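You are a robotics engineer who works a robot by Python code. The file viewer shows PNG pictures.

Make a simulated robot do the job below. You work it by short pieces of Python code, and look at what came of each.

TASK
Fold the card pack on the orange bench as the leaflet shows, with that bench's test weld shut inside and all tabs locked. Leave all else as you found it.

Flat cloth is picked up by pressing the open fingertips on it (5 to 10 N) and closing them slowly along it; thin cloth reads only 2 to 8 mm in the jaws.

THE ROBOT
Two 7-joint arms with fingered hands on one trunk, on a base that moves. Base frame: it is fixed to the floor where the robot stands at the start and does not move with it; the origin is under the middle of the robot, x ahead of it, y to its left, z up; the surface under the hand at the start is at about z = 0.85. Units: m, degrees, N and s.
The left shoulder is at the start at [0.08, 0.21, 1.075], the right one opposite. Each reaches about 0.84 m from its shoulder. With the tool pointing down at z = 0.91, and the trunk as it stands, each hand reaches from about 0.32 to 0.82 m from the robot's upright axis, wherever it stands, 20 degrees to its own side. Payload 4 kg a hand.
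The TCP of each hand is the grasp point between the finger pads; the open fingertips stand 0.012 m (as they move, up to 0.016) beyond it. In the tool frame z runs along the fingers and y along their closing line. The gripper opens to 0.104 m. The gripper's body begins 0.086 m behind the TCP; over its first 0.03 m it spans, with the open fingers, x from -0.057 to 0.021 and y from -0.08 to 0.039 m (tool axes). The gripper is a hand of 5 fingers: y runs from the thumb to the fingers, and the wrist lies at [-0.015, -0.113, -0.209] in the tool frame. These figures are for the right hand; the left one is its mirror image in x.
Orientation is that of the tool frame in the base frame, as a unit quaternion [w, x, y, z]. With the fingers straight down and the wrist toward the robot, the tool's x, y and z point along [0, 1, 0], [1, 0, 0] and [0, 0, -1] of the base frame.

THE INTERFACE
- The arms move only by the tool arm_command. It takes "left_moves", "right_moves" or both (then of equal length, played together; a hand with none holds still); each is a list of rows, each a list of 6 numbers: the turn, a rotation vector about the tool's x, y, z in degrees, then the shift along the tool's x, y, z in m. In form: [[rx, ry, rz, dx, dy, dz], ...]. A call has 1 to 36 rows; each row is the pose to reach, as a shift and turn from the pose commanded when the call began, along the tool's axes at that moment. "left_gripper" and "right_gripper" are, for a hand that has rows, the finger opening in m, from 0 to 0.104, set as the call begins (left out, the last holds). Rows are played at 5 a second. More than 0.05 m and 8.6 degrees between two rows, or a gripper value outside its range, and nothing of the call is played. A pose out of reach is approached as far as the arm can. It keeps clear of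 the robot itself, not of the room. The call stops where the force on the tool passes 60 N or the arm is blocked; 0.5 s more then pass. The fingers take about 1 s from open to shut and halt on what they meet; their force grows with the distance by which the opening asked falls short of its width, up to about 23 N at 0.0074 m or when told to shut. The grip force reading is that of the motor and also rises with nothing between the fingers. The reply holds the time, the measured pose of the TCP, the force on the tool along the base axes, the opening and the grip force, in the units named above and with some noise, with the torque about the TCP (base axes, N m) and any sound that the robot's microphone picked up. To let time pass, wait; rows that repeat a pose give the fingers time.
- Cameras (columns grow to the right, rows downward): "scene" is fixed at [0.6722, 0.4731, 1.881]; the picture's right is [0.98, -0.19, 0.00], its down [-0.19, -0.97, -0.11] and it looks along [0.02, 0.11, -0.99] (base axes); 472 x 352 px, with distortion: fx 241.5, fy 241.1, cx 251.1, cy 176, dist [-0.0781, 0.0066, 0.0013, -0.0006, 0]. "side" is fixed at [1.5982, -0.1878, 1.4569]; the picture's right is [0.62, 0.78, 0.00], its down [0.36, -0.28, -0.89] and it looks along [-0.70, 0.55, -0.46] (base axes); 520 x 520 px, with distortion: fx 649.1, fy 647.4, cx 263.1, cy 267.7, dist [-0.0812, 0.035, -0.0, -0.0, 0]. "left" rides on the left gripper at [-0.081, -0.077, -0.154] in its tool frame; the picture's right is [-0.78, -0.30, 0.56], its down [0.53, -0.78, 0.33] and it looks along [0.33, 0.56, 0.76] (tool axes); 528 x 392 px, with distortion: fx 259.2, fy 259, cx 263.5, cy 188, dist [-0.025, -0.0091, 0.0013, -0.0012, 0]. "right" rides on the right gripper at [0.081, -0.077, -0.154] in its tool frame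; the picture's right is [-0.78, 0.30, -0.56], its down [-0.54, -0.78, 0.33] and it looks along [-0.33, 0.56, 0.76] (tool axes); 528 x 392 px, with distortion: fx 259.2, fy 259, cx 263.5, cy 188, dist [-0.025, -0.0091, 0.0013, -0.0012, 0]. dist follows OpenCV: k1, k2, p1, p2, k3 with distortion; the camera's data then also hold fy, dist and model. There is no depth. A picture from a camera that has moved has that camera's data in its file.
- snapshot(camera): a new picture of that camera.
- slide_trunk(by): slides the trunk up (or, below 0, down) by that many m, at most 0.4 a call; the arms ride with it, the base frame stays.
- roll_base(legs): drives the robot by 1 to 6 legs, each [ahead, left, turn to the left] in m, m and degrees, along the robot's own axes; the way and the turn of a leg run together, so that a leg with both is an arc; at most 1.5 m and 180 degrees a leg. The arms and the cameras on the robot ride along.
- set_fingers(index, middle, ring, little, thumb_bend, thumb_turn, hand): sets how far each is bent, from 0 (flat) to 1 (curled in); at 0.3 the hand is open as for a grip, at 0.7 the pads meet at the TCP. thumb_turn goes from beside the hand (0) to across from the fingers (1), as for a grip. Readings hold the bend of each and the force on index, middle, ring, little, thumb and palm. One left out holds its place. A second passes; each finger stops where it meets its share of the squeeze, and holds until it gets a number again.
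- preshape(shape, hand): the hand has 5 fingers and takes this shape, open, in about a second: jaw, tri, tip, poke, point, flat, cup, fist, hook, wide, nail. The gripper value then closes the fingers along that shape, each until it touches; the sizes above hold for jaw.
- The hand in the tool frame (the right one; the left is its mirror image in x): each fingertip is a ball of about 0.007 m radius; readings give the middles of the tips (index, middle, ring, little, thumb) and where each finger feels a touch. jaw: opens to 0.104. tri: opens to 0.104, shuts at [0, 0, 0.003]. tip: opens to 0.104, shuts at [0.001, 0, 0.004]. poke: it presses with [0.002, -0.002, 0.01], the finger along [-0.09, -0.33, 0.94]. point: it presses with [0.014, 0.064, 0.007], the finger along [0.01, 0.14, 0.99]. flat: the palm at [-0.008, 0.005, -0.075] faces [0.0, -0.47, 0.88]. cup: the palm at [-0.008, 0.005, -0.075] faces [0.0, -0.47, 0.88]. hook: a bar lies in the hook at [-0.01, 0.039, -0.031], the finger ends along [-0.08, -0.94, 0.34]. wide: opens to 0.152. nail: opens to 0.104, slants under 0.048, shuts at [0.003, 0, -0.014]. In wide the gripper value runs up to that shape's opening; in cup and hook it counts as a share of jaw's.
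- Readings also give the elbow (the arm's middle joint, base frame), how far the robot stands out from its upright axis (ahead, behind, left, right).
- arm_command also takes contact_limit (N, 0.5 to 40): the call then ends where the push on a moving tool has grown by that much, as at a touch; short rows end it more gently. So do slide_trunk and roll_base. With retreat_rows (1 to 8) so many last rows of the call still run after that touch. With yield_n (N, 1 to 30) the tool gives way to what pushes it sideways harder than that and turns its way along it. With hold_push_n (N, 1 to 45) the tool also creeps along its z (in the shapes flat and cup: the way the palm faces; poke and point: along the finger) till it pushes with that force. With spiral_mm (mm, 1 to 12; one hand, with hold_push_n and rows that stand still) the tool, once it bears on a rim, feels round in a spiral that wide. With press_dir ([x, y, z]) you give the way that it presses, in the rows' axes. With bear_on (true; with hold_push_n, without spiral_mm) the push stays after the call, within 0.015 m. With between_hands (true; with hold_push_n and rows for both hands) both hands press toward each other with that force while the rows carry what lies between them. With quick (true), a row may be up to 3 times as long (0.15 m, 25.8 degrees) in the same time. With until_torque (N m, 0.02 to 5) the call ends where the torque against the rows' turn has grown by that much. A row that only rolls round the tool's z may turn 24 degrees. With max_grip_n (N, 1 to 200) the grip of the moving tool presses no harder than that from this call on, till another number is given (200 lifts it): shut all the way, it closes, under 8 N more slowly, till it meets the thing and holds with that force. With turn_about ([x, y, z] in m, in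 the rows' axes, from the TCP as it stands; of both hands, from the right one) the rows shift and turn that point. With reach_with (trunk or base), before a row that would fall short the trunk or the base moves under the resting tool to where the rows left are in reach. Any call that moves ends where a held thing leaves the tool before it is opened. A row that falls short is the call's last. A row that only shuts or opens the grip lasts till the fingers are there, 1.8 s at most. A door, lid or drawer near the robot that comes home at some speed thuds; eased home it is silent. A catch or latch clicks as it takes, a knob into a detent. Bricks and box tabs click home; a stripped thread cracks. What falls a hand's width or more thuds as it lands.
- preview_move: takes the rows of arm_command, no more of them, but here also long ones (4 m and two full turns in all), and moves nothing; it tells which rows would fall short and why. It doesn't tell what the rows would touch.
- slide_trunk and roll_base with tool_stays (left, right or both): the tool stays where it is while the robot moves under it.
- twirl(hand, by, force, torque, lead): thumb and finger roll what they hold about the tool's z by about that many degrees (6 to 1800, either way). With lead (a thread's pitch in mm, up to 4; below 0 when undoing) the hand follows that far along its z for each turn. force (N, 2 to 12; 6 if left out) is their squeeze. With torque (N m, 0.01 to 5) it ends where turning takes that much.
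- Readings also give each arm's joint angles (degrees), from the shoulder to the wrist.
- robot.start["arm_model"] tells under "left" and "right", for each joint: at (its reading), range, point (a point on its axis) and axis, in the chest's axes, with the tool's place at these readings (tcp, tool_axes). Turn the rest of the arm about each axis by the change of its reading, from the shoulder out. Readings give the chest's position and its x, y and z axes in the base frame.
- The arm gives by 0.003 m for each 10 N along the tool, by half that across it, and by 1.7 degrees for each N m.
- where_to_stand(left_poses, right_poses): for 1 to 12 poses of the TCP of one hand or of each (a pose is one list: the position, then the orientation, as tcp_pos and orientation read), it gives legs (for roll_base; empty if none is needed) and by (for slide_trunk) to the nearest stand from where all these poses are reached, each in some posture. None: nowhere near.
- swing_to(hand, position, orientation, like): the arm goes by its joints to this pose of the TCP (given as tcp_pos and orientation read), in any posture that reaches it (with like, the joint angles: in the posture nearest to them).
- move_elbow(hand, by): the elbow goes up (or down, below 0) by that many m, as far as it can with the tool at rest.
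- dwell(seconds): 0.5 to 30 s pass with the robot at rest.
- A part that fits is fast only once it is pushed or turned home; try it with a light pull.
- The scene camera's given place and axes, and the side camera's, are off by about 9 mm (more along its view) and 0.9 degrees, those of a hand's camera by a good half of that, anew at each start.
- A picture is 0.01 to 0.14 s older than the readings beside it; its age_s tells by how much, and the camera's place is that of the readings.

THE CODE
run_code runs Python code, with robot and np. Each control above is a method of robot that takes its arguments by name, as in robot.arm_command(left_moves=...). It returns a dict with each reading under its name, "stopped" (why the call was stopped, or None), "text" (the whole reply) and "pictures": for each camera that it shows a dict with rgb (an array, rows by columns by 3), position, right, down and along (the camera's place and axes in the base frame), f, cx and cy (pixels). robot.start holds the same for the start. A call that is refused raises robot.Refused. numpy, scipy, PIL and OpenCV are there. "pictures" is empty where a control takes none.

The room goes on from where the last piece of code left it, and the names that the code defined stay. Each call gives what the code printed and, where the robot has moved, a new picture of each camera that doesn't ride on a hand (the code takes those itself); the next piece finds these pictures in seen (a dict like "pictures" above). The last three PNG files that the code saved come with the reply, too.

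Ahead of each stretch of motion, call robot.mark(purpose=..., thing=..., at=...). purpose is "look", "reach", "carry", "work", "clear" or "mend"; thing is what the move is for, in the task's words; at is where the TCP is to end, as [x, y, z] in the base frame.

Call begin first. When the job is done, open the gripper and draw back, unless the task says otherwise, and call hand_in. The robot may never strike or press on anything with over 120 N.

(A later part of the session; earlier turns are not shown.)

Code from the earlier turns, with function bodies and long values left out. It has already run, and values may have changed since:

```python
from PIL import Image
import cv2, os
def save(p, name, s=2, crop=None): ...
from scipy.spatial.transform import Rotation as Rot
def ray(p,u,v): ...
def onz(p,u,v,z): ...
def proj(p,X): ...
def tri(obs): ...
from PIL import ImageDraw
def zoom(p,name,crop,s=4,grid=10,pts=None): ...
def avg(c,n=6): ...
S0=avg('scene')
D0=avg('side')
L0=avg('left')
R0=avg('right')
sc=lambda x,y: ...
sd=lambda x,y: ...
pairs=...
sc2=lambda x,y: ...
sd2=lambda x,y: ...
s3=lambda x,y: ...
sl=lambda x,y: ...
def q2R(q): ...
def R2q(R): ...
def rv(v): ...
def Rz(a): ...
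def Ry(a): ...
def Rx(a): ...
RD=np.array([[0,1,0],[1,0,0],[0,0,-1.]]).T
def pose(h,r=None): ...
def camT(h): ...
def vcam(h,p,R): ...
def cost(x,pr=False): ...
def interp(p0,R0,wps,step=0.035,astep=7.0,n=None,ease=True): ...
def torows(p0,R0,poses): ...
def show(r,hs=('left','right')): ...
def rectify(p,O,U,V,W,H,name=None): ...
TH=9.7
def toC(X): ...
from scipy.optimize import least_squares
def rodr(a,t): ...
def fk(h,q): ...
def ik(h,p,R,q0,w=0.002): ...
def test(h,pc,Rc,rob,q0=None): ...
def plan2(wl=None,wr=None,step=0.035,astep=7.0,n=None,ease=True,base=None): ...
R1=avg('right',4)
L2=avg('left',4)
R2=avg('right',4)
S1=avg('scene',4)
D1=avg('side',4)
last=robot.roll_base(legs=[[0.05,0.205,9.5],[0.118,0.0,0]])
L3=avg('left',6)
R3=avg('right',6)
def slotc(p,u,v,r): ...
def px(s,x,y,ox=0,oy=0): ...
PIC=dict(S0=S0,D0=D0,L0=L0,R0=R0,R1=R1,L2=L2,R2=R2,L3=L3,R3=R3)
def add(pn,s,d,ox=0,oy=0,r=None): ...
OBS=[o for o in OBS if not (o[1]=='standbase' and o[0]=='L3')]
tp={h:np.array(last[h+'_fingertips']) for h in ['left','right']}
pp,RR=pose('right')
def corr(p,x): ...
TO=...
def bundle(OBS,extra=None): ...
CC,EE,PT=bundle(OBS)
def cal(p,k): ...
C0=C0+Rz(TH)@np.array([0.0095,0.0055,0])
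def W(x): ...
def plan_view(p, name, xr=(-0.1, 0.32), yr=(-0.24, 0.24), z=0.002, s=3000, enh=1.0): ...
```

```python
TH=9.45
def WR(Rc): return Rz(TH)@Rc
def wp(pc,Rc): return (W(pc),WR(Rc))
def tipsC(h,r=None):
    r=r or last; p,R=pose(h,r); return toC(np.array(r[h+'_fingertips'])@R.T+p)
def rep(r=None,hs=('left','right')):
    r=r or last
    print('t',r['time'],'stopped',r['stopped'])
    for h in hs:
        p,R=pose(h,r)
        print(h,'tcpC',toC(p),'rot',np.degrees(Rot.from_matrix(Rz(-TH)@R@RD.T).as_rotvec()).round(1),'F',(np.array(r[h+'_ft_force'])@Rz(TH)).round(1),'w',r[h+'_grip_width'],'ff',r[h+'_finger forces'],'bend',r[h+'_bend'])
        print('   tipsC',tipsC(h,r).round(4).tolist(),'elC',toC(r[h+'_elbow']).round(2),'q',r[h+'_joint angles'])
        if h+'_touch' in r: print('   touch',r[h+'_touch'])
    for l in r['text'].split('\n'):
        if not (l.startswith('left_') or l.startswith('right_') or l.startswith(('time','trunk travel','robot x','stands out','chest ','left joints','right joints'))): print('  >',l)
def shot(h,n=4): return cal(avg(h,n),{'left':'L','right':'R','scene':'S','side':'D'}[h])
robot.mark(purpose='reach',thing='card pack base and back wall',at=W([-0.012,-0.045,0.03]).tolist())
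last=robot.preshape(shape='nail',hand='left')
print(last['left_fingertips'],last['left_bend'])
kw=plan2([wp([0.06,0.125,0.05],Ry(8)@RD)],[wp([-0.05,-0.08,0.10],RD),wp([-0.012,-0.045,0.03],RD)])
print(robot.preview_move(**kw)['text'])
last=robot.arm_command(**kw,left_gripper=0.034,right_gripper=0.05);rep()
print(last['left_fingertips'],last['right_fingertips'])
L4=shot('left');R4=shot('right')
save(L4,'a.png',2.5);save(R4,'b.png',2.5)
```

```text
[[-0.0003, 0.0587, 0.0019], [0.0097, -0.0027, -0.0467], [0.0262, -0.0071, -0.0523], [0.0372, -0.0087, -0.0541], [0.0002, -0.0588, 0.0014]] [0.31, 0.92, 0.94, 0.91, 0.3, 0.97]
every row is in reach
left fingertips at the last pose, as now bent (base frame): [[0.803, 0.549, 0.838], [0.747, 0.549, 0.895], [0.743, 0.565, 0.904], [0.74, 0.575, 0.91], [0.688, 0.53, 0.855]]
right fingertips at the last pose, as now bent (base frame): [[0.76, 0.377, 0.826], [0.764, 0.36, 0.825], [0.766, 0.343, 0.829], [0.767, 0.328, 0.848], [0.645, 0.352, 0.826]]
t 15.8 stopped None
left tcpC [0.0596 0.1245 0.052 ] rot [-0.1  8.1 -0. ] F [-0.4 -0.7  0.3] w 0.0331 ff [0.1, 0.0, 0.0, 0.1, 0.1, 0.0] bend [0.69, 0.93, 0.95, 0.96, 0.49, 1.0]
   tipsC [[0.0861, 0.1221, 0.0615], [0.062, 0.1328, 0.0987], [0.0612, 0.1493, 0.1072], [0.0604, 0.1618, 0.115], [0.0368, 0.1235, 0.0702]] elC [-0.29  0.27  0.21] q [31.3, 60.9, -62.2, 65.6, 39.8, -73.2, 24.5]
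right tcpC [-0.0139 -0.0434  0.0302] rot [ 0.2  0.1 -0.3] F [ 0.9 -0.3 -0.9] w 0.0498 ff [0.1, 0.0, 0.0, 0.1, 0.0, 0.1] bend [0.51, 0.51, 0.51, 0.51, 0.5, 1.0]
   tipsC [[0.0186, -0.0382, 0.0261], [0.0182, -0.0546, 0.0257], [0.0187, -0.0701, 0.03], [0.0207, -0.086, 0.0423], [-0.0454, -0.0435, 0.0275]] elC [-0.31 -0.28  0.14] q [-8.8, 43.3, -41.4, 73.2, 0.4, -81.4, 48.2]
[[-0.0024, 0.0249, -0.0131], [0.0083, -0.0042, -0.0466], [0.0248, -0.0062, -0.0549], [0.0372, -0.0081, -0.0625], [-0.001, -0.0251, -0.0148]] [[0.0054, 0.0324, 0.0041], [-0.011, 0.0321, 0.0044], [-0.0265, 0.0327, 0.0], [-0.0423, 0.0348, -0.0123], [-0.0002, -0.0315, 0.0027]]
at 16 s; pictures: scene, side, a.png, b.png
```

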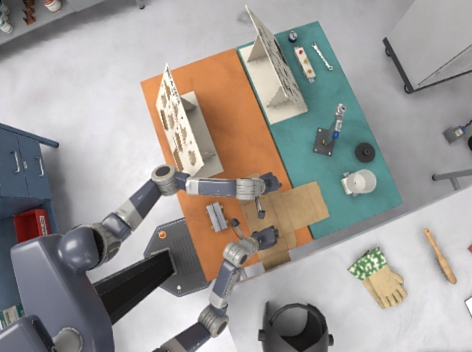

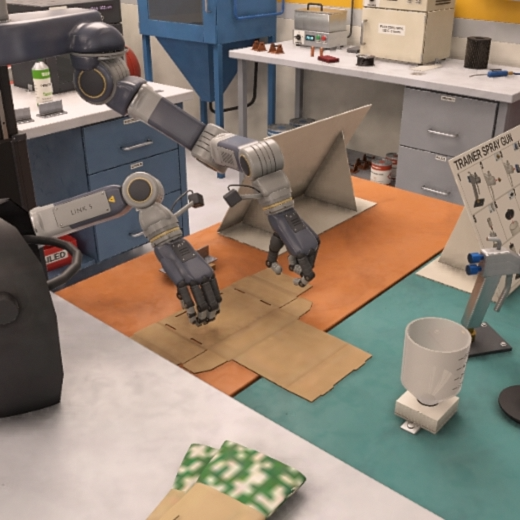

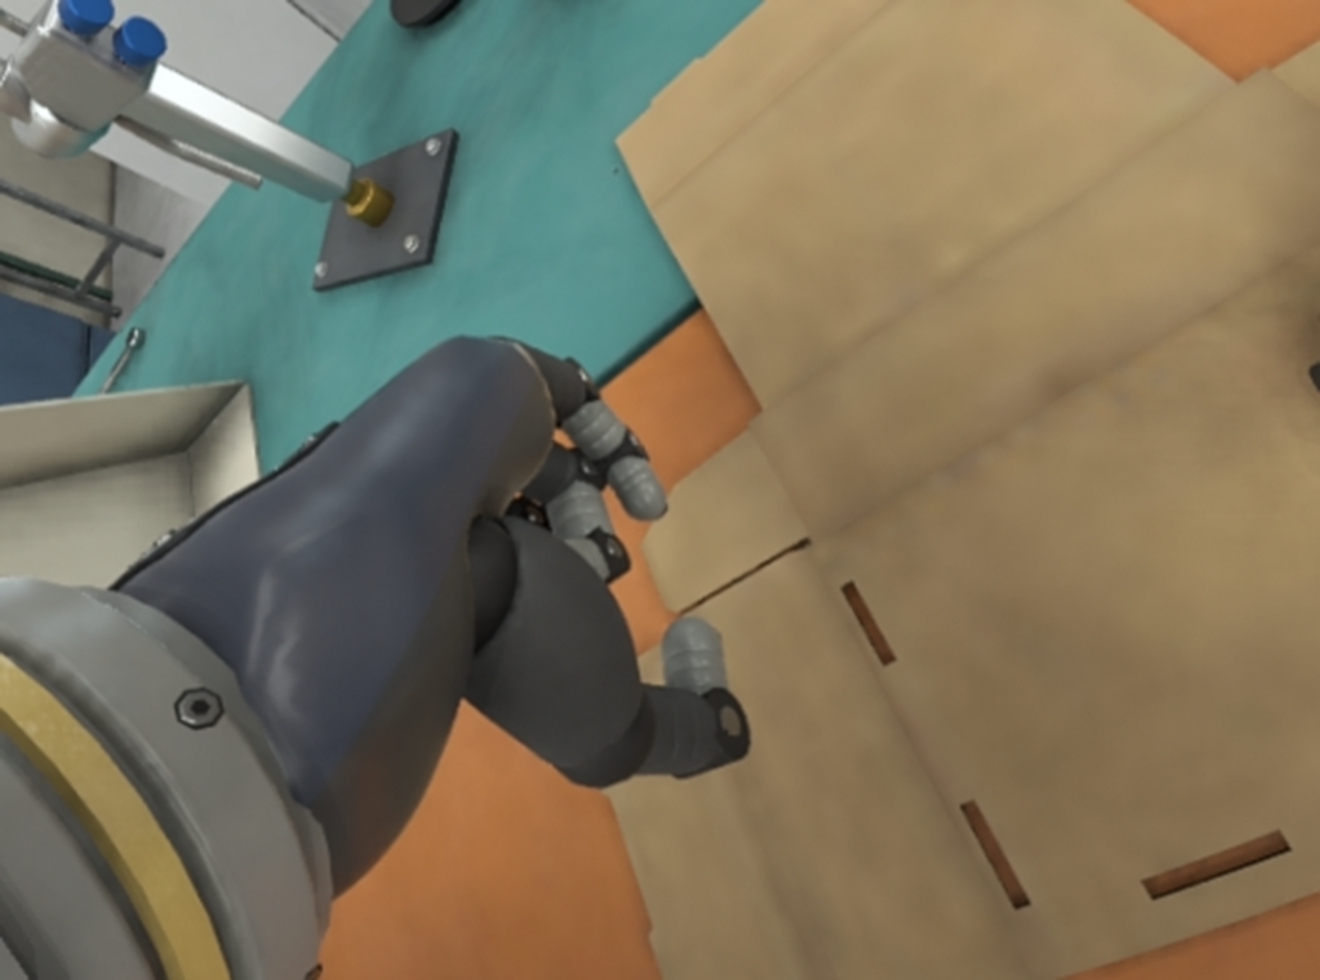

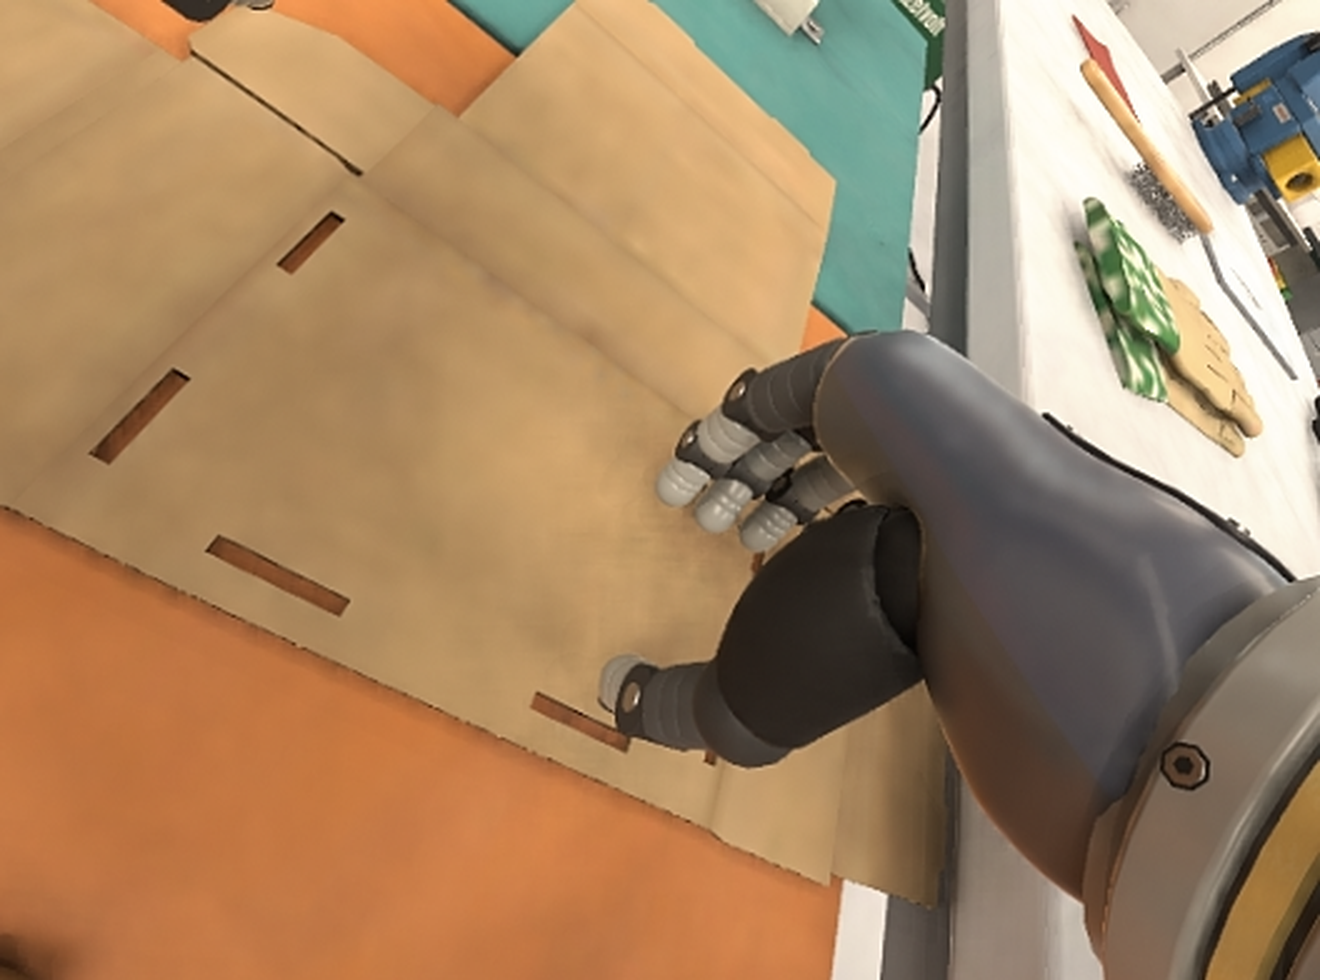

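```python
S0c=cal(S0,'S');D0c=cal(D0,'D')
ST={}
for k,(a,b) in {'topR':((513,915),(385,292)),'topL':((214,97),(1030,87)),'botR':((355,1093),(105,853)),'baseRb':((672,970),(465,994))}.items():
    X,e=tri([(S0c,)+sc2(*a)[1:],(D0c,)+sd2(*b)[1:]]);ST[k]=toC(X);print(k,toC(X),np.round(e,4))
S1c=cal(S1,'S');D1c=cal(D1,'D');R1c=cal(R1,'R')
print('band',toC(tri([(S1c,298,304),(D1c,80,258)])[0]),'corner',toC(tri([(S1c,267.5,302),(R1c,497/2,175/2)])[0]))
STW=[W(ST['topR']),W(ST['botR']),W(ST['topL'])]
a_,b_=np.meshgrid(np.linspace(0,1,30),np.linspace(0,.5,15))
ENV={'stand':STW[0]+a_.reshape(-1,1)*(STW[1]-STW[0])+b_.reshape(-1,1)*(STW[2]-STW[0])}
ENV['helmet']=np.array([W([x,y,z]) for x in np.linspace(-.11,.12,12) for y in (-.285,-.33,-.38) for z in np.linspace(.05,.27 if y>-.3 else .31,10)]+[W([x,-.27,.245]) for x in np.linspace(-.05,.07,6)]+[W([-.14,-.37,.21])])
ENV['white']=np.array([W([x,y,.053]) for x in np.linspace(-.28,.3,30) for y in np.linspace(-.21,-.6,20)])
def segd(P_,a,b):
    t=np.clip((P_-a)@(b-a)/((b-a)@(b-a)),0,1); return np.linalg.norm(P_-a-t[:,None]*(b-a),axis=1).min()
def chest(r=None):
    r=r or last; return np.array(r['chest position']),Rot.from_matrix(np.array(r['chest axes']).T).as_matrix()
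def caps(h,q):
    c,A=chest(); p,R,pts=fk(h,q); p=A@p+c;R=A@R;pts=pts@A.T+c; s=1 if h=='right' else -1
    T=lambda v:p+R@(np.array(v)*[s,1,1])
    return dict(elbow=(pts[3],pts[3]+1e-3,.055),fore=(pts[3],pts[5],.036),wrist=(pts[5],pts[6],.045),hand=(pts[6],T([-.015,-.01,-.09]),.04),cam=(T([.081,-.077,-.154]),T([.0,-.085,-.17]),.022))
def clear(h,q):
    out=[]
    for n,(a,b,r) in caps(h,q).items():
        for e,P_ in ENV.items(): out.append((round(segd(P_,a,b)-r,3),n,e))
    return sorted(out)[:2]
def predict(h,poses,every=1,verbose=True):
    c,A=chest(); q=np.array(last[h+'_joint angles']);res=[]
    for i,(p,R) in enumerate(poses):
        q,e,a,pts=ik(h,A.T@(p-c),A.T@R,q); res.append(q)
        if verbose and (i%every==every-1 or i==len(poses)-1): print(i,toC(p).round(3),'err %.3f %.1f'%(e,a),q.round(0),clear(h,q))
    return res
for h in ['left','right']: print(h,clear(h,last[h+'_joint angles']))
zoom(L4,'a.png',(215,135,315,320),7)
D4=shot('side');zoom(D4,'b.png',(160,200,340,340),7)
print(proj(L4,np.array([W(t) for t in tipsC('left')])))
```

```text
topR [-0.1277  0.2682  0.2645] [0.0003 0.0003]
topL [-0.1401  0.6931  0.2623] [0.0003 0.0003]
botR [-0.2774  0.2637  0.0032] [0.0006 0.0006]
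baseRb [-0.0862  0.2685  0.0012] [0.0007 0.0007]
band [ 0.0166 -0.2898  0.2366] corner [-0.0832 -0.2825  0.1933]
left [(np.float64(0.025), 'fore', 'stand'), (np.float64(0.057), 'elbow', 'stand')]
right [(np.float64(0.035), 'elbow', 'white'), (np.float64(0.054), 'fore', 'white')]
[[256.8744 199.8317]
 [223.4436 232.559 ]
 [193.8366 246.4024]
 [169.3051 257.2963]
 [276.3012 264.8982]]
at 16 s; pictures: a.png, b.png
```

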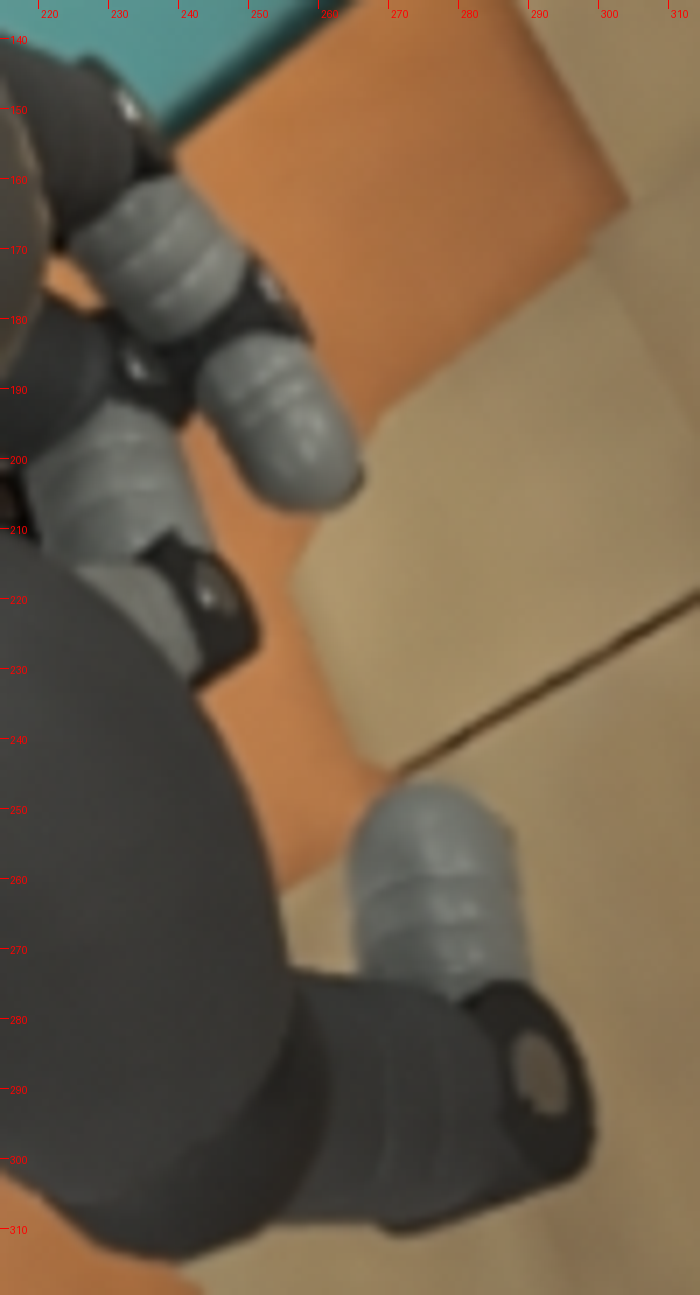

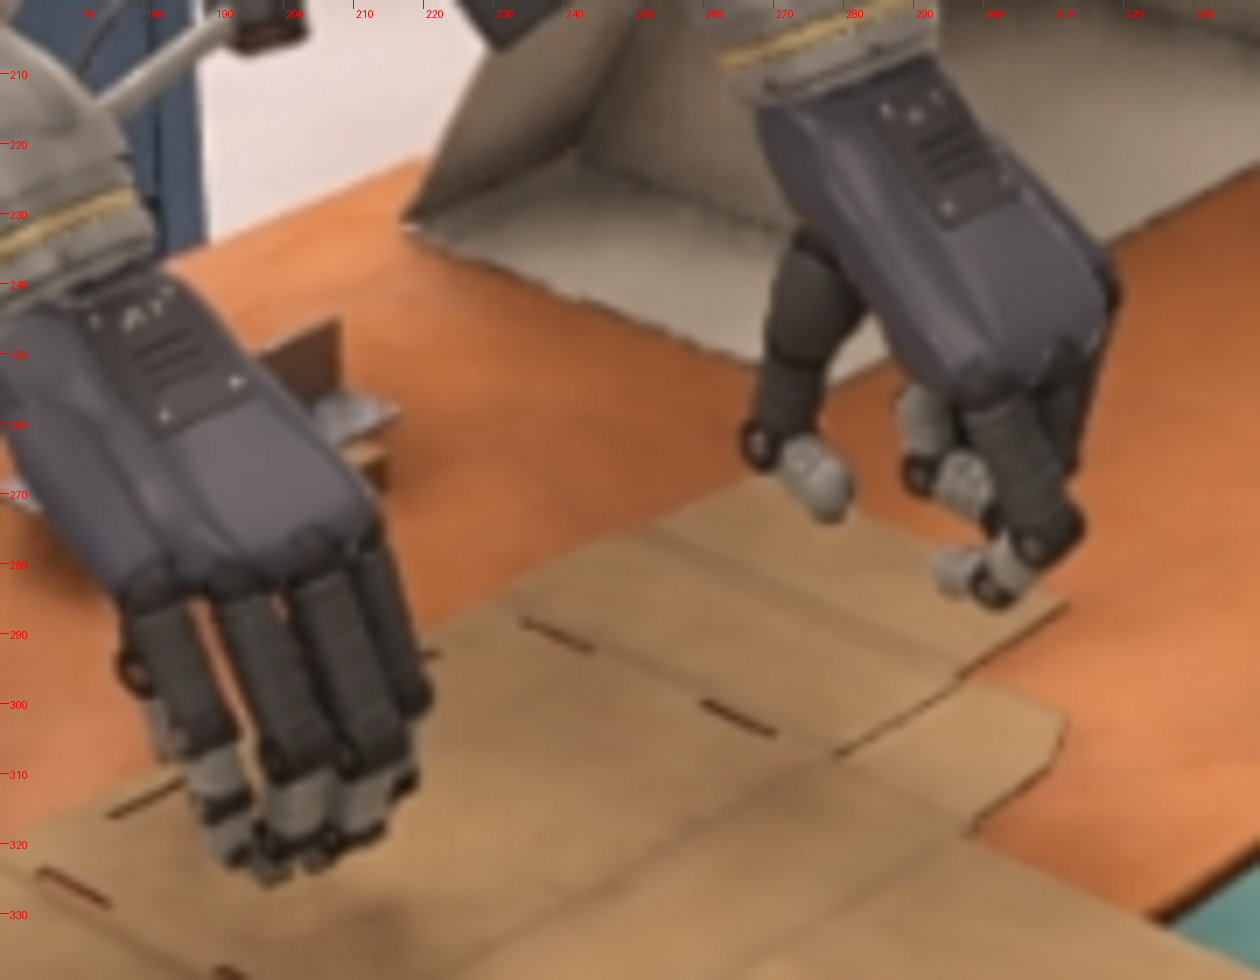

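```python
pp,RR=pose('left')
def inplane(p,u,v,xt,pp,RR):
    o,d=ray(p,u,v);o=RR.T@(o-pp);d=RR.T@d;return o+d*(xt-o[0])/d[0]
for k,(u,v,x) in {'DIP':(253,175.5,-.0105),'PIP':(232.5,149.5,-.012),'tip':(258,200,-.0024),'thIP':(292,288,-.009),'thtip':(276,258,-.001),'nail':(265.5,203,-.006)}.items(): print(k,inplane(L4,u,v,x,pp,RR))
for k,(a,b) in {'DIP':((253,175.5),(302,283.5)),'PIP':((232.5,149.5),(307,277.3)),'tip':((258,200),(295,281.3)),'thIP':((292,288),(266.3,263)),'thtip':((276,258),(276.7,270))}.items():
    X,e=tri([(L4,)+a,(D4,)+b]);print(k,RR.T@(X-pp),e)
print(proj(D4,np.array([W(t) for t in tipsC('left')])))
```

```text
DIP [-0.0105  0.0382 -0.0221]
PIP [-0.012   0.0516 -0.0417]
tip [-0.0024  0.0253 -0.0115]
thIP [-0.009  -0.0431 -0.0214]
thtip [-0.001  -0.0201 -0.0121]
nail [-0.006   0.0213 -0.0088]
DIP [-0.0065  0.0449 -0.0146] [np.float64(0.00042737043188166416), np.float64(0.00042737043188176526)]
PIP [-0.0097  0.0565 -0.0369] [np.float64(0.0003231164314158591), np.float64(0.0003231164314158074)]
tip [-0.0022  0.0263 -0.0089] [np.float64(0.0010377234484426577), np.float64(0.001037723448442675)]
thIP [-0.0087 -0.0431 -0.018 ] [np.float64(0.0013949250265619636), np.float64(0.001394925026561799)]
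thtip [-0.0019 -0.0206 -0.0107] [np.float64(0.0015969429140511196), np.float64(0.001596942914051082)]
[[295.0921 278.8957]
 [289.4264 255.8608]
 [294.712  248.9902]
 [298.5792 243.1969]
 [276.218  266.6713]]
at 16 s; pictures: none, as the robot has not moved
```

```python
robot.mark(purpose='reach',thing='card pack base',at=W([-0.014,-0.043,0.013]).tolist())
rows=[[0,0,0,0,0,0.005*i] for i in range(1,6)]
last=robot.arm_command(right_moves=rows,contact_limit=3);rep(hs=['right'])
```

```text
t 17.2 stopped stopped in row 5 (right hand): the force on the tool changed by as much as was asked; the commanded pose now lies on the row's line, as far along as the tool got
right tcpC [-0.014  -0.0427  0.017 ] rot [ 0.2  0.1 -0.4] F [-0.5 -1.4  0.7] w 0.0498 ff [0.0, 1.4, 0.0, 0.0, 0.1, 0.0] bend [0.51, 0.51, 0.51, 0.51, 0.5, 1.0]
   tipsC [[0.0184, -0.0375, 0.0129], [0.018, -0.0539, 0.0125], [0.0185, -0.0694, 0.0168], [0.0205, -0.0853, 0.0291], [-0.047, -0.0427, 0.0136]] elC [-0.31 -0.28  0.13] q [-8.8, 42.3, -41.5, 72.1, -0.3, -79.5, 48.5]
   touch [None, [-0.0094, 0.0304, 0.0126], None, None, None]
  > stopped in row 5 (right hand): the force on the tool changed by as much as was asked; the commanded pose now lies on the row's line, as far along as the tool got
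at 17 s; pictures: scene, side
```

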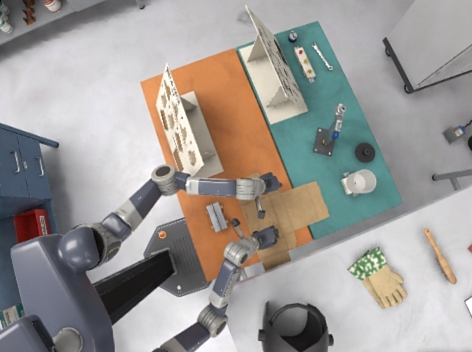

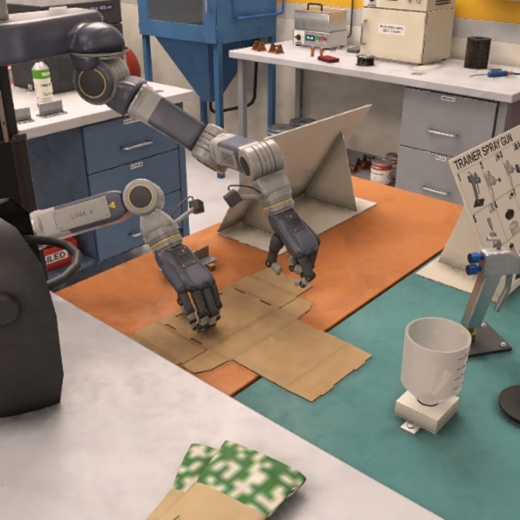

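```python
C0[2]=0.8003
p,R=pose('right'); d=R.T@(Rz(TH)@np.array([-0.03,0.02,0]))
robot.mark(purpose='work',thing='card pack: hold and slide clear of the table edge',at=(p+R@d).tolist())
rows=[[0,0,0]+list(map(float,d*s)) for s in [0,0,0,0,.08,.25,.5,.75,.92,1,1]]
last=robot.arm_command(right_moves=rows,hold_push_n=10,bear_on=True);rep()
L5=shot('left');R5=shot('right');save(L5,'a.png',2);
plan_view(L5,'b.png',xr=(-.12,.18),yr=(-.1,.2),enh=2)
plan_view(R5,'c.png',xr=(-.12,.18),yr=(-.2,.2),enh=2)
```

```text
t 19.8 stopped None
left tcpC [0.0595 0.1243 0.0498] rot [-0.1  8.1 -0. ] F [-0.5  0.2 -0.2] w 0.0343 ff [0.0, 0.0, 0.1, 0.0, 0.0, 0.1] bend [0.68, 0.93, 0.95, 0.96, 0.49, 1.0]
   tipsC [[0.0854, 0.1215, 0.0603], [0.0619, 0.1327, 0.0965], [0.061, 0.1492, 0.105], [0.0602, 0.1616, 0.1128], [0.0367, 0.1233, 0.068]] elC [-0.29  0.27  0.21] q [31.3, 60.8, -62.2, 65.5, 39.8, -73.1, 24.5]
right tcpC [-0.0417 -0.0235  0.0145] rot [ 0.1 -0.2  0.3] F [ 1.5 -2.4 10.3] w 0.0503 ff [0.1, 0.9, 0.0, 0.1, 9.4, 0.1] bend [0.51, 0.51, 0.51, 0.51, 0.51, 1.0]
   tipsC [[-0.0093, -0.0179, 0.0105], [-0.0095, -0.0343, 0.0102], [-0.0088, -0.0498, 0.0145], [-0.0067, -0.0657, 0.0268], [-0.0734, -0.0242, 0.0109]] elC [-0.32 -0.27  0.12] q [-11.5, 40.4, -42.3, 75.1, -2.4, -82.1, 51.4]
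   touch [None, [-0.0077, 0.0309, 0.0122], None, None, [0.0045, -0.0363, 0.0124]]
at 20 s; pictures: scene, side, a.png, b.png, c.png
```

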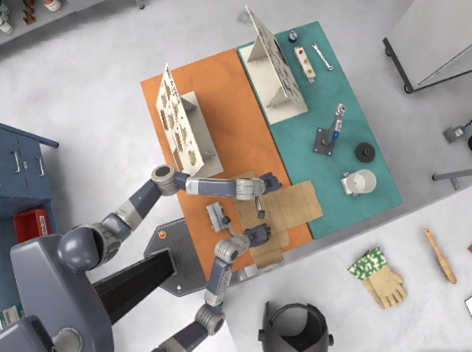

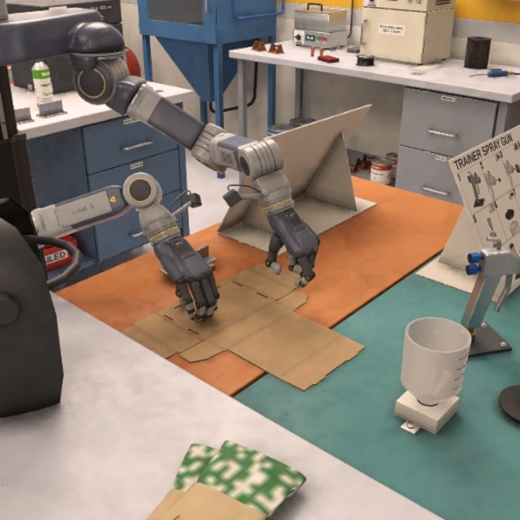

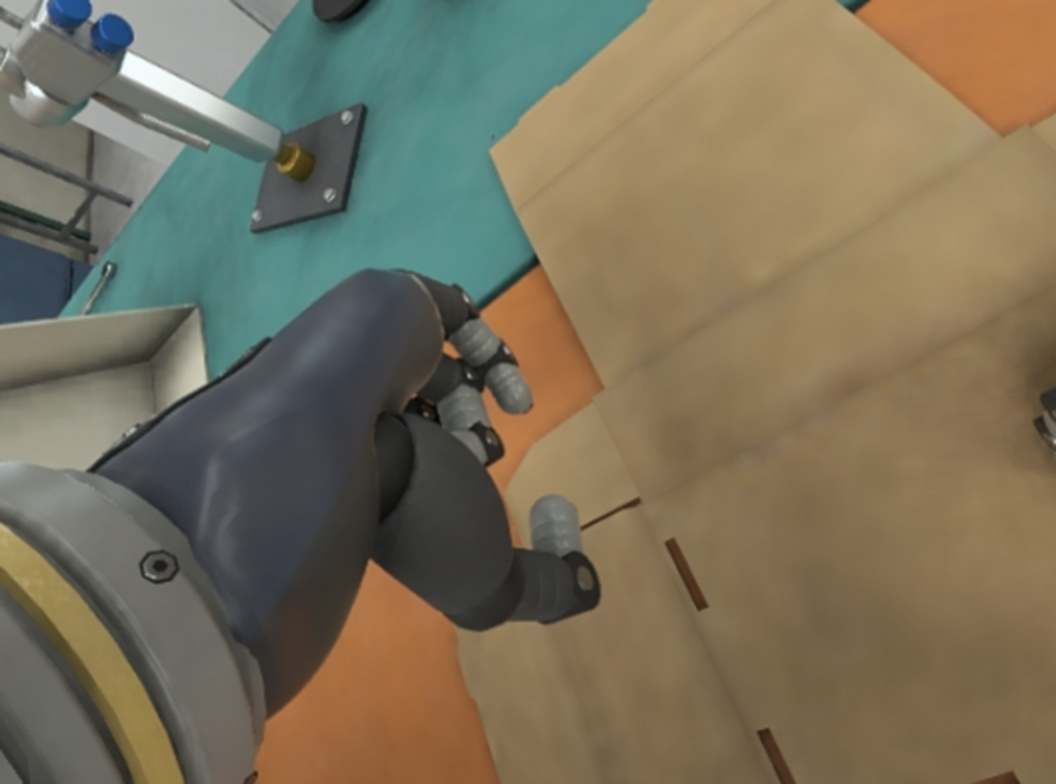

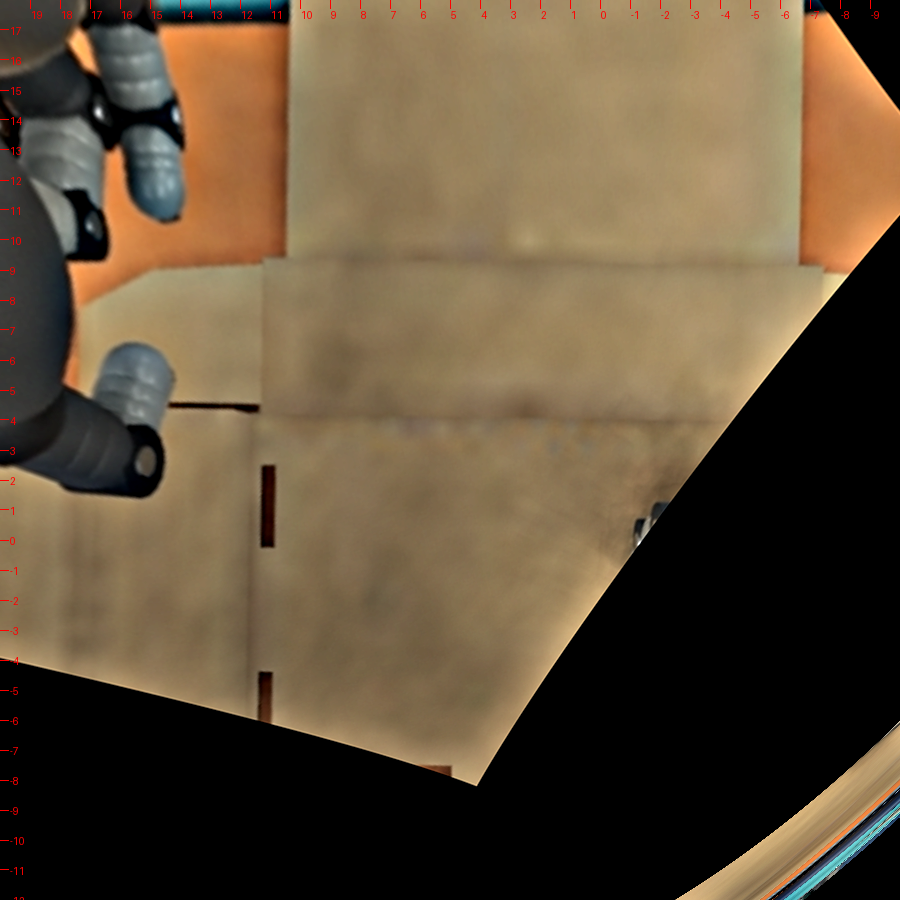

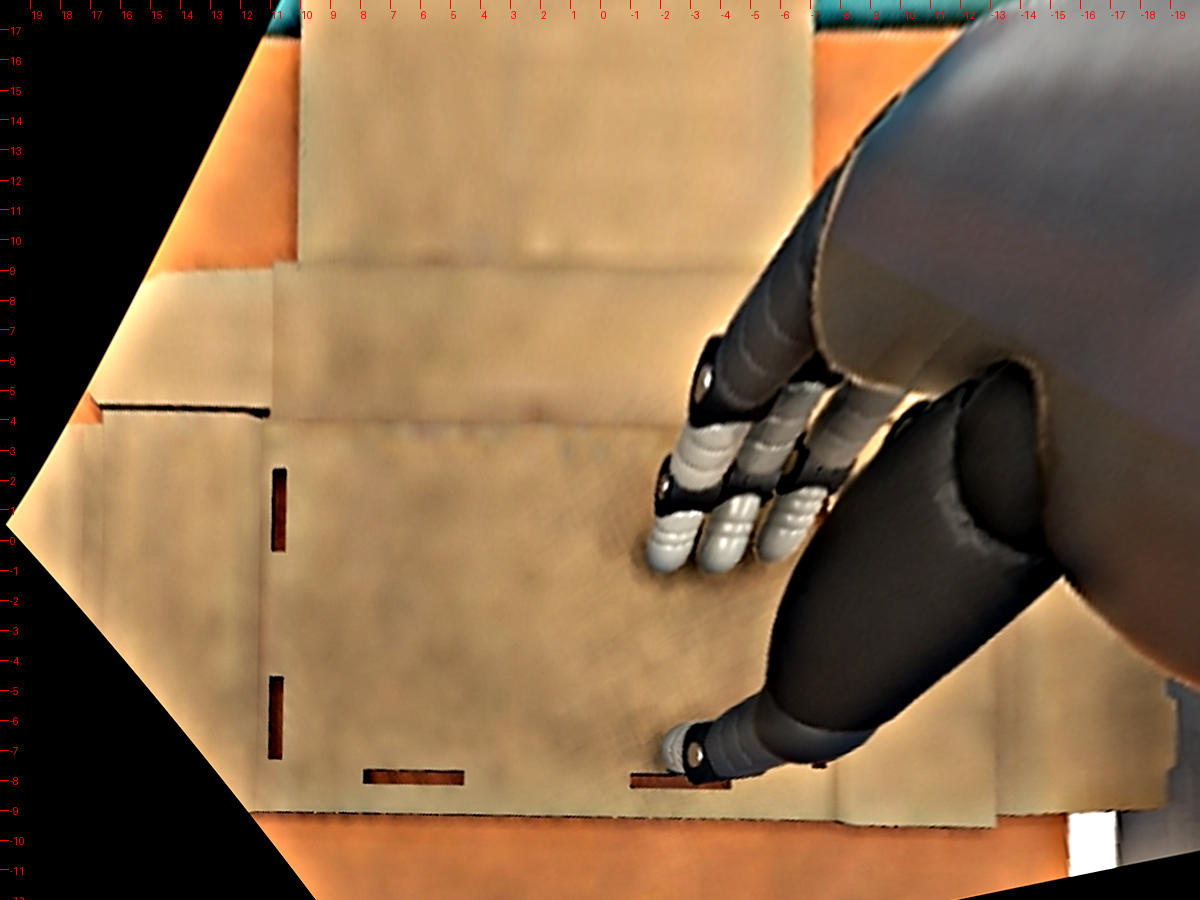

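```python
def uncal(p,k):
    # invert corr
    x=CC[k];M2=np.stack([p['right'],p['down'],p['along']],1);M=M2@rv(x[3:]).T
    q=dict(p);q['position']=p['position']-M@x[:3];q['right'],q['down'],q['along']=M.T;return q
PIC['L4']=uncal(L4,'L');PIC['R4']=uncal(R4,'R');L5r=uncal(L5,'L');R5r=uncal(R5,'R')
add('L4',2.5,{'lidL':(615,141),'jL':(762,412),'jR':(1238,81),'slotL1':(995,854),'slotL2':(869,623),'slotF1':(1217,864)})
add('R4',2.5,{'lidL':(578,-1),'lidR':(836,180),'jL':(458,118),'slotL1':(140,416),'slotL2':(311,242),'slotF1':(278,575),'slotF2':(582,721),'stepR':(829,885)})
OBS=[o for o in OBS if not(o[0]=='R4' and o[1]=='lidL')]
flat=['slotF1','slotF2','slotL1','slotL2','slotR1','slotR2','jL','jR','lidL','lidR','flapLf','flapLn']
CC,EE,PT=bundle(OBS,extra=lambda X:np.array([(X[k][2]-0.8022)/0.0005 for k in flat]))
for k in CC: print(k,CC[k])
for k in EE: print(k,EE[k])
for k in PT: print(k,toC(PT[k]))
L5=cal(L5r,'L');R5=cal(R5r,'R')
plan_view(L5,'b.png',xr=(-.12,.18),yr=(-.1,.2),enh=2)
plan_view(R5,'c.png',xr=(-.12,.18),yr=(-.2,.2),enh=2)
```

```text
rms 0.5629985068108196
S [-0.0001 -0.0033 -0.0034  0.6956 -0.0985 -0.8922]
D [ 0.0002 -0.      0.0156 -0.3684 -0.2159 -0.1585]
L [-0.007   0.002  -0.0017 -0.1775 -0.449   0.1667]
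R [-0.0009  0.0032 -0.0032 -0.1    -0.2949  0.2562]
L0 [ 0.0001  0.0002 -0.0001  0.0048  0.0177  0.0166]
L3 [-0.     -0.0003  0.0008 -0.0352 -0.0576 -0.0306]
L4 [ 0.0001 -0.0005 -0.002   0.0872  0.0322  0.0218]
R0 [-0.     -0.0001 -0.0001  0.0243 -0.0125  0.0063]
R1 [-0.0001 -0.0001 -0.0001  0.007  -0.0153  0.0156]
R3 [ 0.0003  0.0001  0.0004 -0.0296  0.0533 -0.0192]
R4 [-0.0009  0.0001 -0.001   0.0051 -0.0588  0.0112]
flapLf [0.059  0.2092 0.0016]
flapLn [-0.0617  0.2078  0.0019]
jL [0.1196 0.0877 0.0018]
jR [ 0.1197 -0.0875  0.0021]
lidL [0.2904 0.0839 0.0019]
lidR [ 0.2903 -0.0834  0.0019]
slotF1 [-0.0552  0.0452  0.002 ]
slotF2 [-0.0549 -0.0446  0.0021]
slotL1 [-0.0364  0.0922  0.0019]
slotL2 [0.034  0.0921 0.0019]
slotR1 [-0.0355 -0.0922  0.0017]
slotR2 [ 0.0344 -0.0916  0.0017]
standbase [-0.0869  0.2674  0.0014]
stepL [-0.0679  0.151   0.0003]
stepR [-0.0681 -0.1529  0.0011]
webL [-0.1812  0.1432  0.0405]
webR [-0.18    0.0252  0.0404]
weld_far_L [-0.1543  0.1443  0.0157]
weld_far_R [-0.1521  0.0249  0.0153]
weld_near_L [-0.2094  0.1433  0.0156]
weld_near_R [-0.2069  0.0241  0.0151]
at 20 s; pictures: b.png, c.png
```

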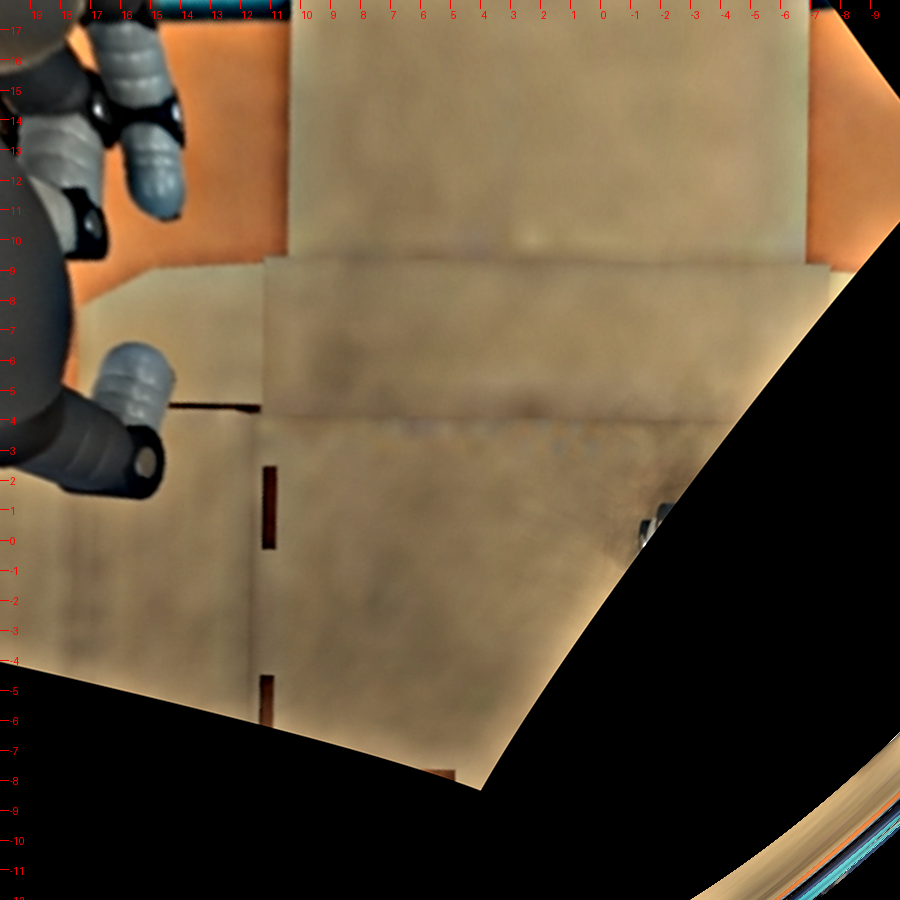

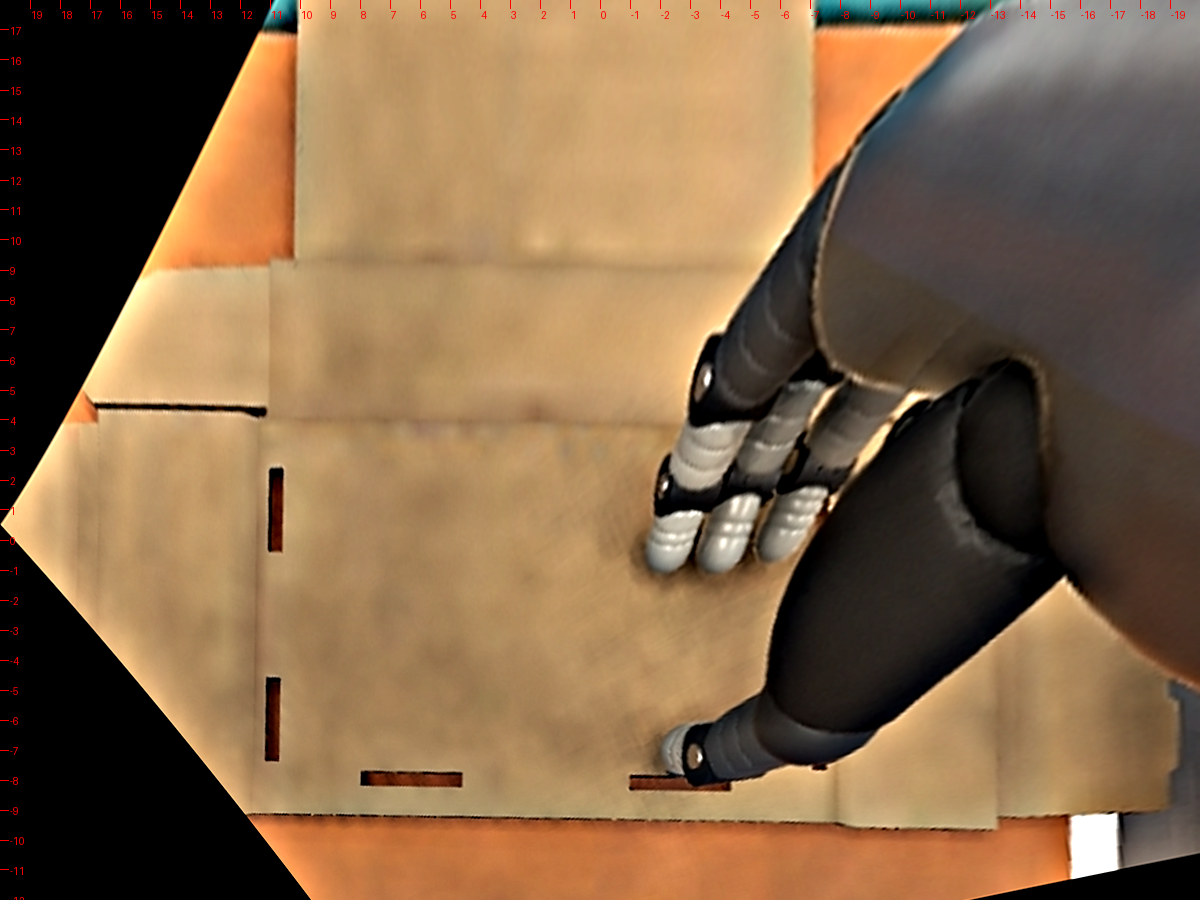

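```python
C0=W([-0.027,0.018,0]);TH=8.55
def model(a):
    # a: dict of fold angles; returns dict of panel outlines in card frame (top/inner face)
    g=lambda k:a.get(k,0.);t=0.002;out={}
    out['base']=np.array([[-.0665,-.098,t],[.0665,-.098,t],[.0665,.098,t],[-.0665,.098,t]])
    for s,n in((1,'L'),(-1,'R')):
        for x0,x1 in((.021,.049),(-.049,-.021)): out['slot%s%d'%(n,x0>0)]=np.array([[x0,s*.090,t],[x1,s*.090,t],[x1,s*.0945,t],[x0,s*.0945,t]])
        out['slotF'+n]=np.array([[-.0565,s*.028,t],[-.052,s*.028,t],[-.052,s*.062,t],[-.0565,s*.062,t]])
    def pan(o,R,pts): return np.array([[x,y,0] for x,y in pts])@R.T+o
    o=np.array([.0665,0,t]);R=Ry(-g('back'));out['back']=pan(o,R,[(0,-.095),(.054,-.095),(.054,.095),(0,.095)])
    for s,n in((1,'L'),(-1,'R')):
        out['ear'+n]=pan(o+R@[0,s*.095,0],R@Rx(s*g('ear'+n)),[(.004,0),(.0515,0),(.0495,s*.038),(.037,s*.061),(.007,s*.061),(.004,s*.058)])
    o=o+R@[.054,0,0];R=R@Ry(-g('lid'));out['lid']=pan(o,R,[(0,-.087),(.1195,-.087),(.1195,.087),(0,.087)])
    o=o+R@[.1195,0,0];R=R@Ry(-g('flap'));out['flap']=pan(o,R,[(0,-.086),(.052,-.084),(.052,-.06),(.055,-.059),(.055,-.031),(.052,-.03),(.052,.03),(.055,.031),(.055,.059),(.052,.06),(.052,.084),(0,.086)])
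    for s,n in((1,'L'),(-1,'R')):
        o=np.array([0,s*.098,t]);R=Rx(s*g('w'+n));out['w'+n]=pan(o,R,[(-.0675,0),(.0675,0),(.0675,s*.054),(-.0675,s*.054)])
        o=o+R@[0,s*.054,0];R=R@Rx(s*g('s'+n));out['s'+n]=pan(o,R,[(-.063,0),(.063,0),(.063,s*.007),(-.063,s*.007)])
        o=o+R@[0,s*.007,0];R=R@Rx(s*g('i'+n));out['i'+n]=pan(o,R,[(-.063,0),(.063,0),(.061,s*.05),(.047,s*.05),(.046,s*.053),(.024,s*.053),(.023,s*.05),(-.023,s*.05),(-.024,s*.053),(-.046,s*.053),(-.047,s*.05),(-.061,s*.05)])
    return out
def overlay(p,name,a,s=2,crop=None):
    crop=crop or (0,0,p['rgb'].shape[1],p['rgb'].shape[0])
    im=Image.fromarray(p['rgb']).crop(crop);im=im.resize((int(im.width*s),int(im.height*s)),Image.BICUBIC);d=ImageDraw.Draw(im)
    for k,v in model(a).items():
        for i in range(len(v)):
            X=np.array([W(v[i]+(v[(i+1)%len(v)]-v[i])*t) for t in np.linspace(0,1,6)])
            c=(X-p['position'])@p['along']/np.linalg.norm(X-p['position'],axis=1)
            uv=(proj(p,X)-crop[:2]+.5)*s
            for j in range(5):
                if c[j]>.55 and c[j+1]>.55: d.line([tuple(uv[j]),tuple(uv[j+1])],fill=(0,0,255))
    im.save(name)
def tippose(h,tipC,Rc,f=0,off=None):
    t=np.array(last[h+'_fingertips'][f]) if off is None else np.array(off)
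    return wp(np.array(tipC)-Rc@t,Rc)
Rn=Ry(3)@RD
w=[tippose('left',[0.127,0.101,0.035],Rn),tippose('left',[0.127,0.101,0.016],Rn)]
predict('left',interp(*pose('left'),w))
robot.mark(purpose='reach',thing='back wall of the card pack',at=w[-1][0].tolist())
last=robot.arm_command(**plan2(w,step=.02));rep(hs=['left'])
L6=shot('left');overlay(L6,'a.png',{},s=5,crop=(180,100,400,300))
```

```text
0 [0.098 0.105 0.028] err 0.000 0.0 [ 31.  58. -63.  64.  37. -66.  24.] [(np.float64(0.024), 'fore', 'stand'), (np.float64(0.057), 'elbow', 'stand')]
1 [0.102 0.104 0.003] err 0.000 0.0 [ 31.  56. -64.  61.  35. -61.  24.] [(np.float64(0.024), 'fore', 'stand'), (np.float64(0.056), 'elbow', 'stand')]
t 21.0 stopped None
left tcpC [0.1036 0.1033 0.0028] rot [ 0.2  3.1 -0.1] F [1.  0.5 0.2] w 0.0343 ff [0.0, 0.0, 0.0, 0.0, 0.1, 0.0] bend [0.68, 0.93, 0.95, 0.96, 0.49, 1.0]
   tipsC [[0.1285, 0.1004, 0.0155], [0.1019, 0.1114, 0.0496], [0.1004, 0.1279, 0.0581], [0.0989, 0.1403, 0.0658], [0.0793, 0.1023, 0.0189]] elC [-0.27  0.24  0.19] q [30.5, 55.6, -63.5, 61.6, 34.4, -61.5, 23.9]
at 21 s; pictures: scene, side, a.png
```

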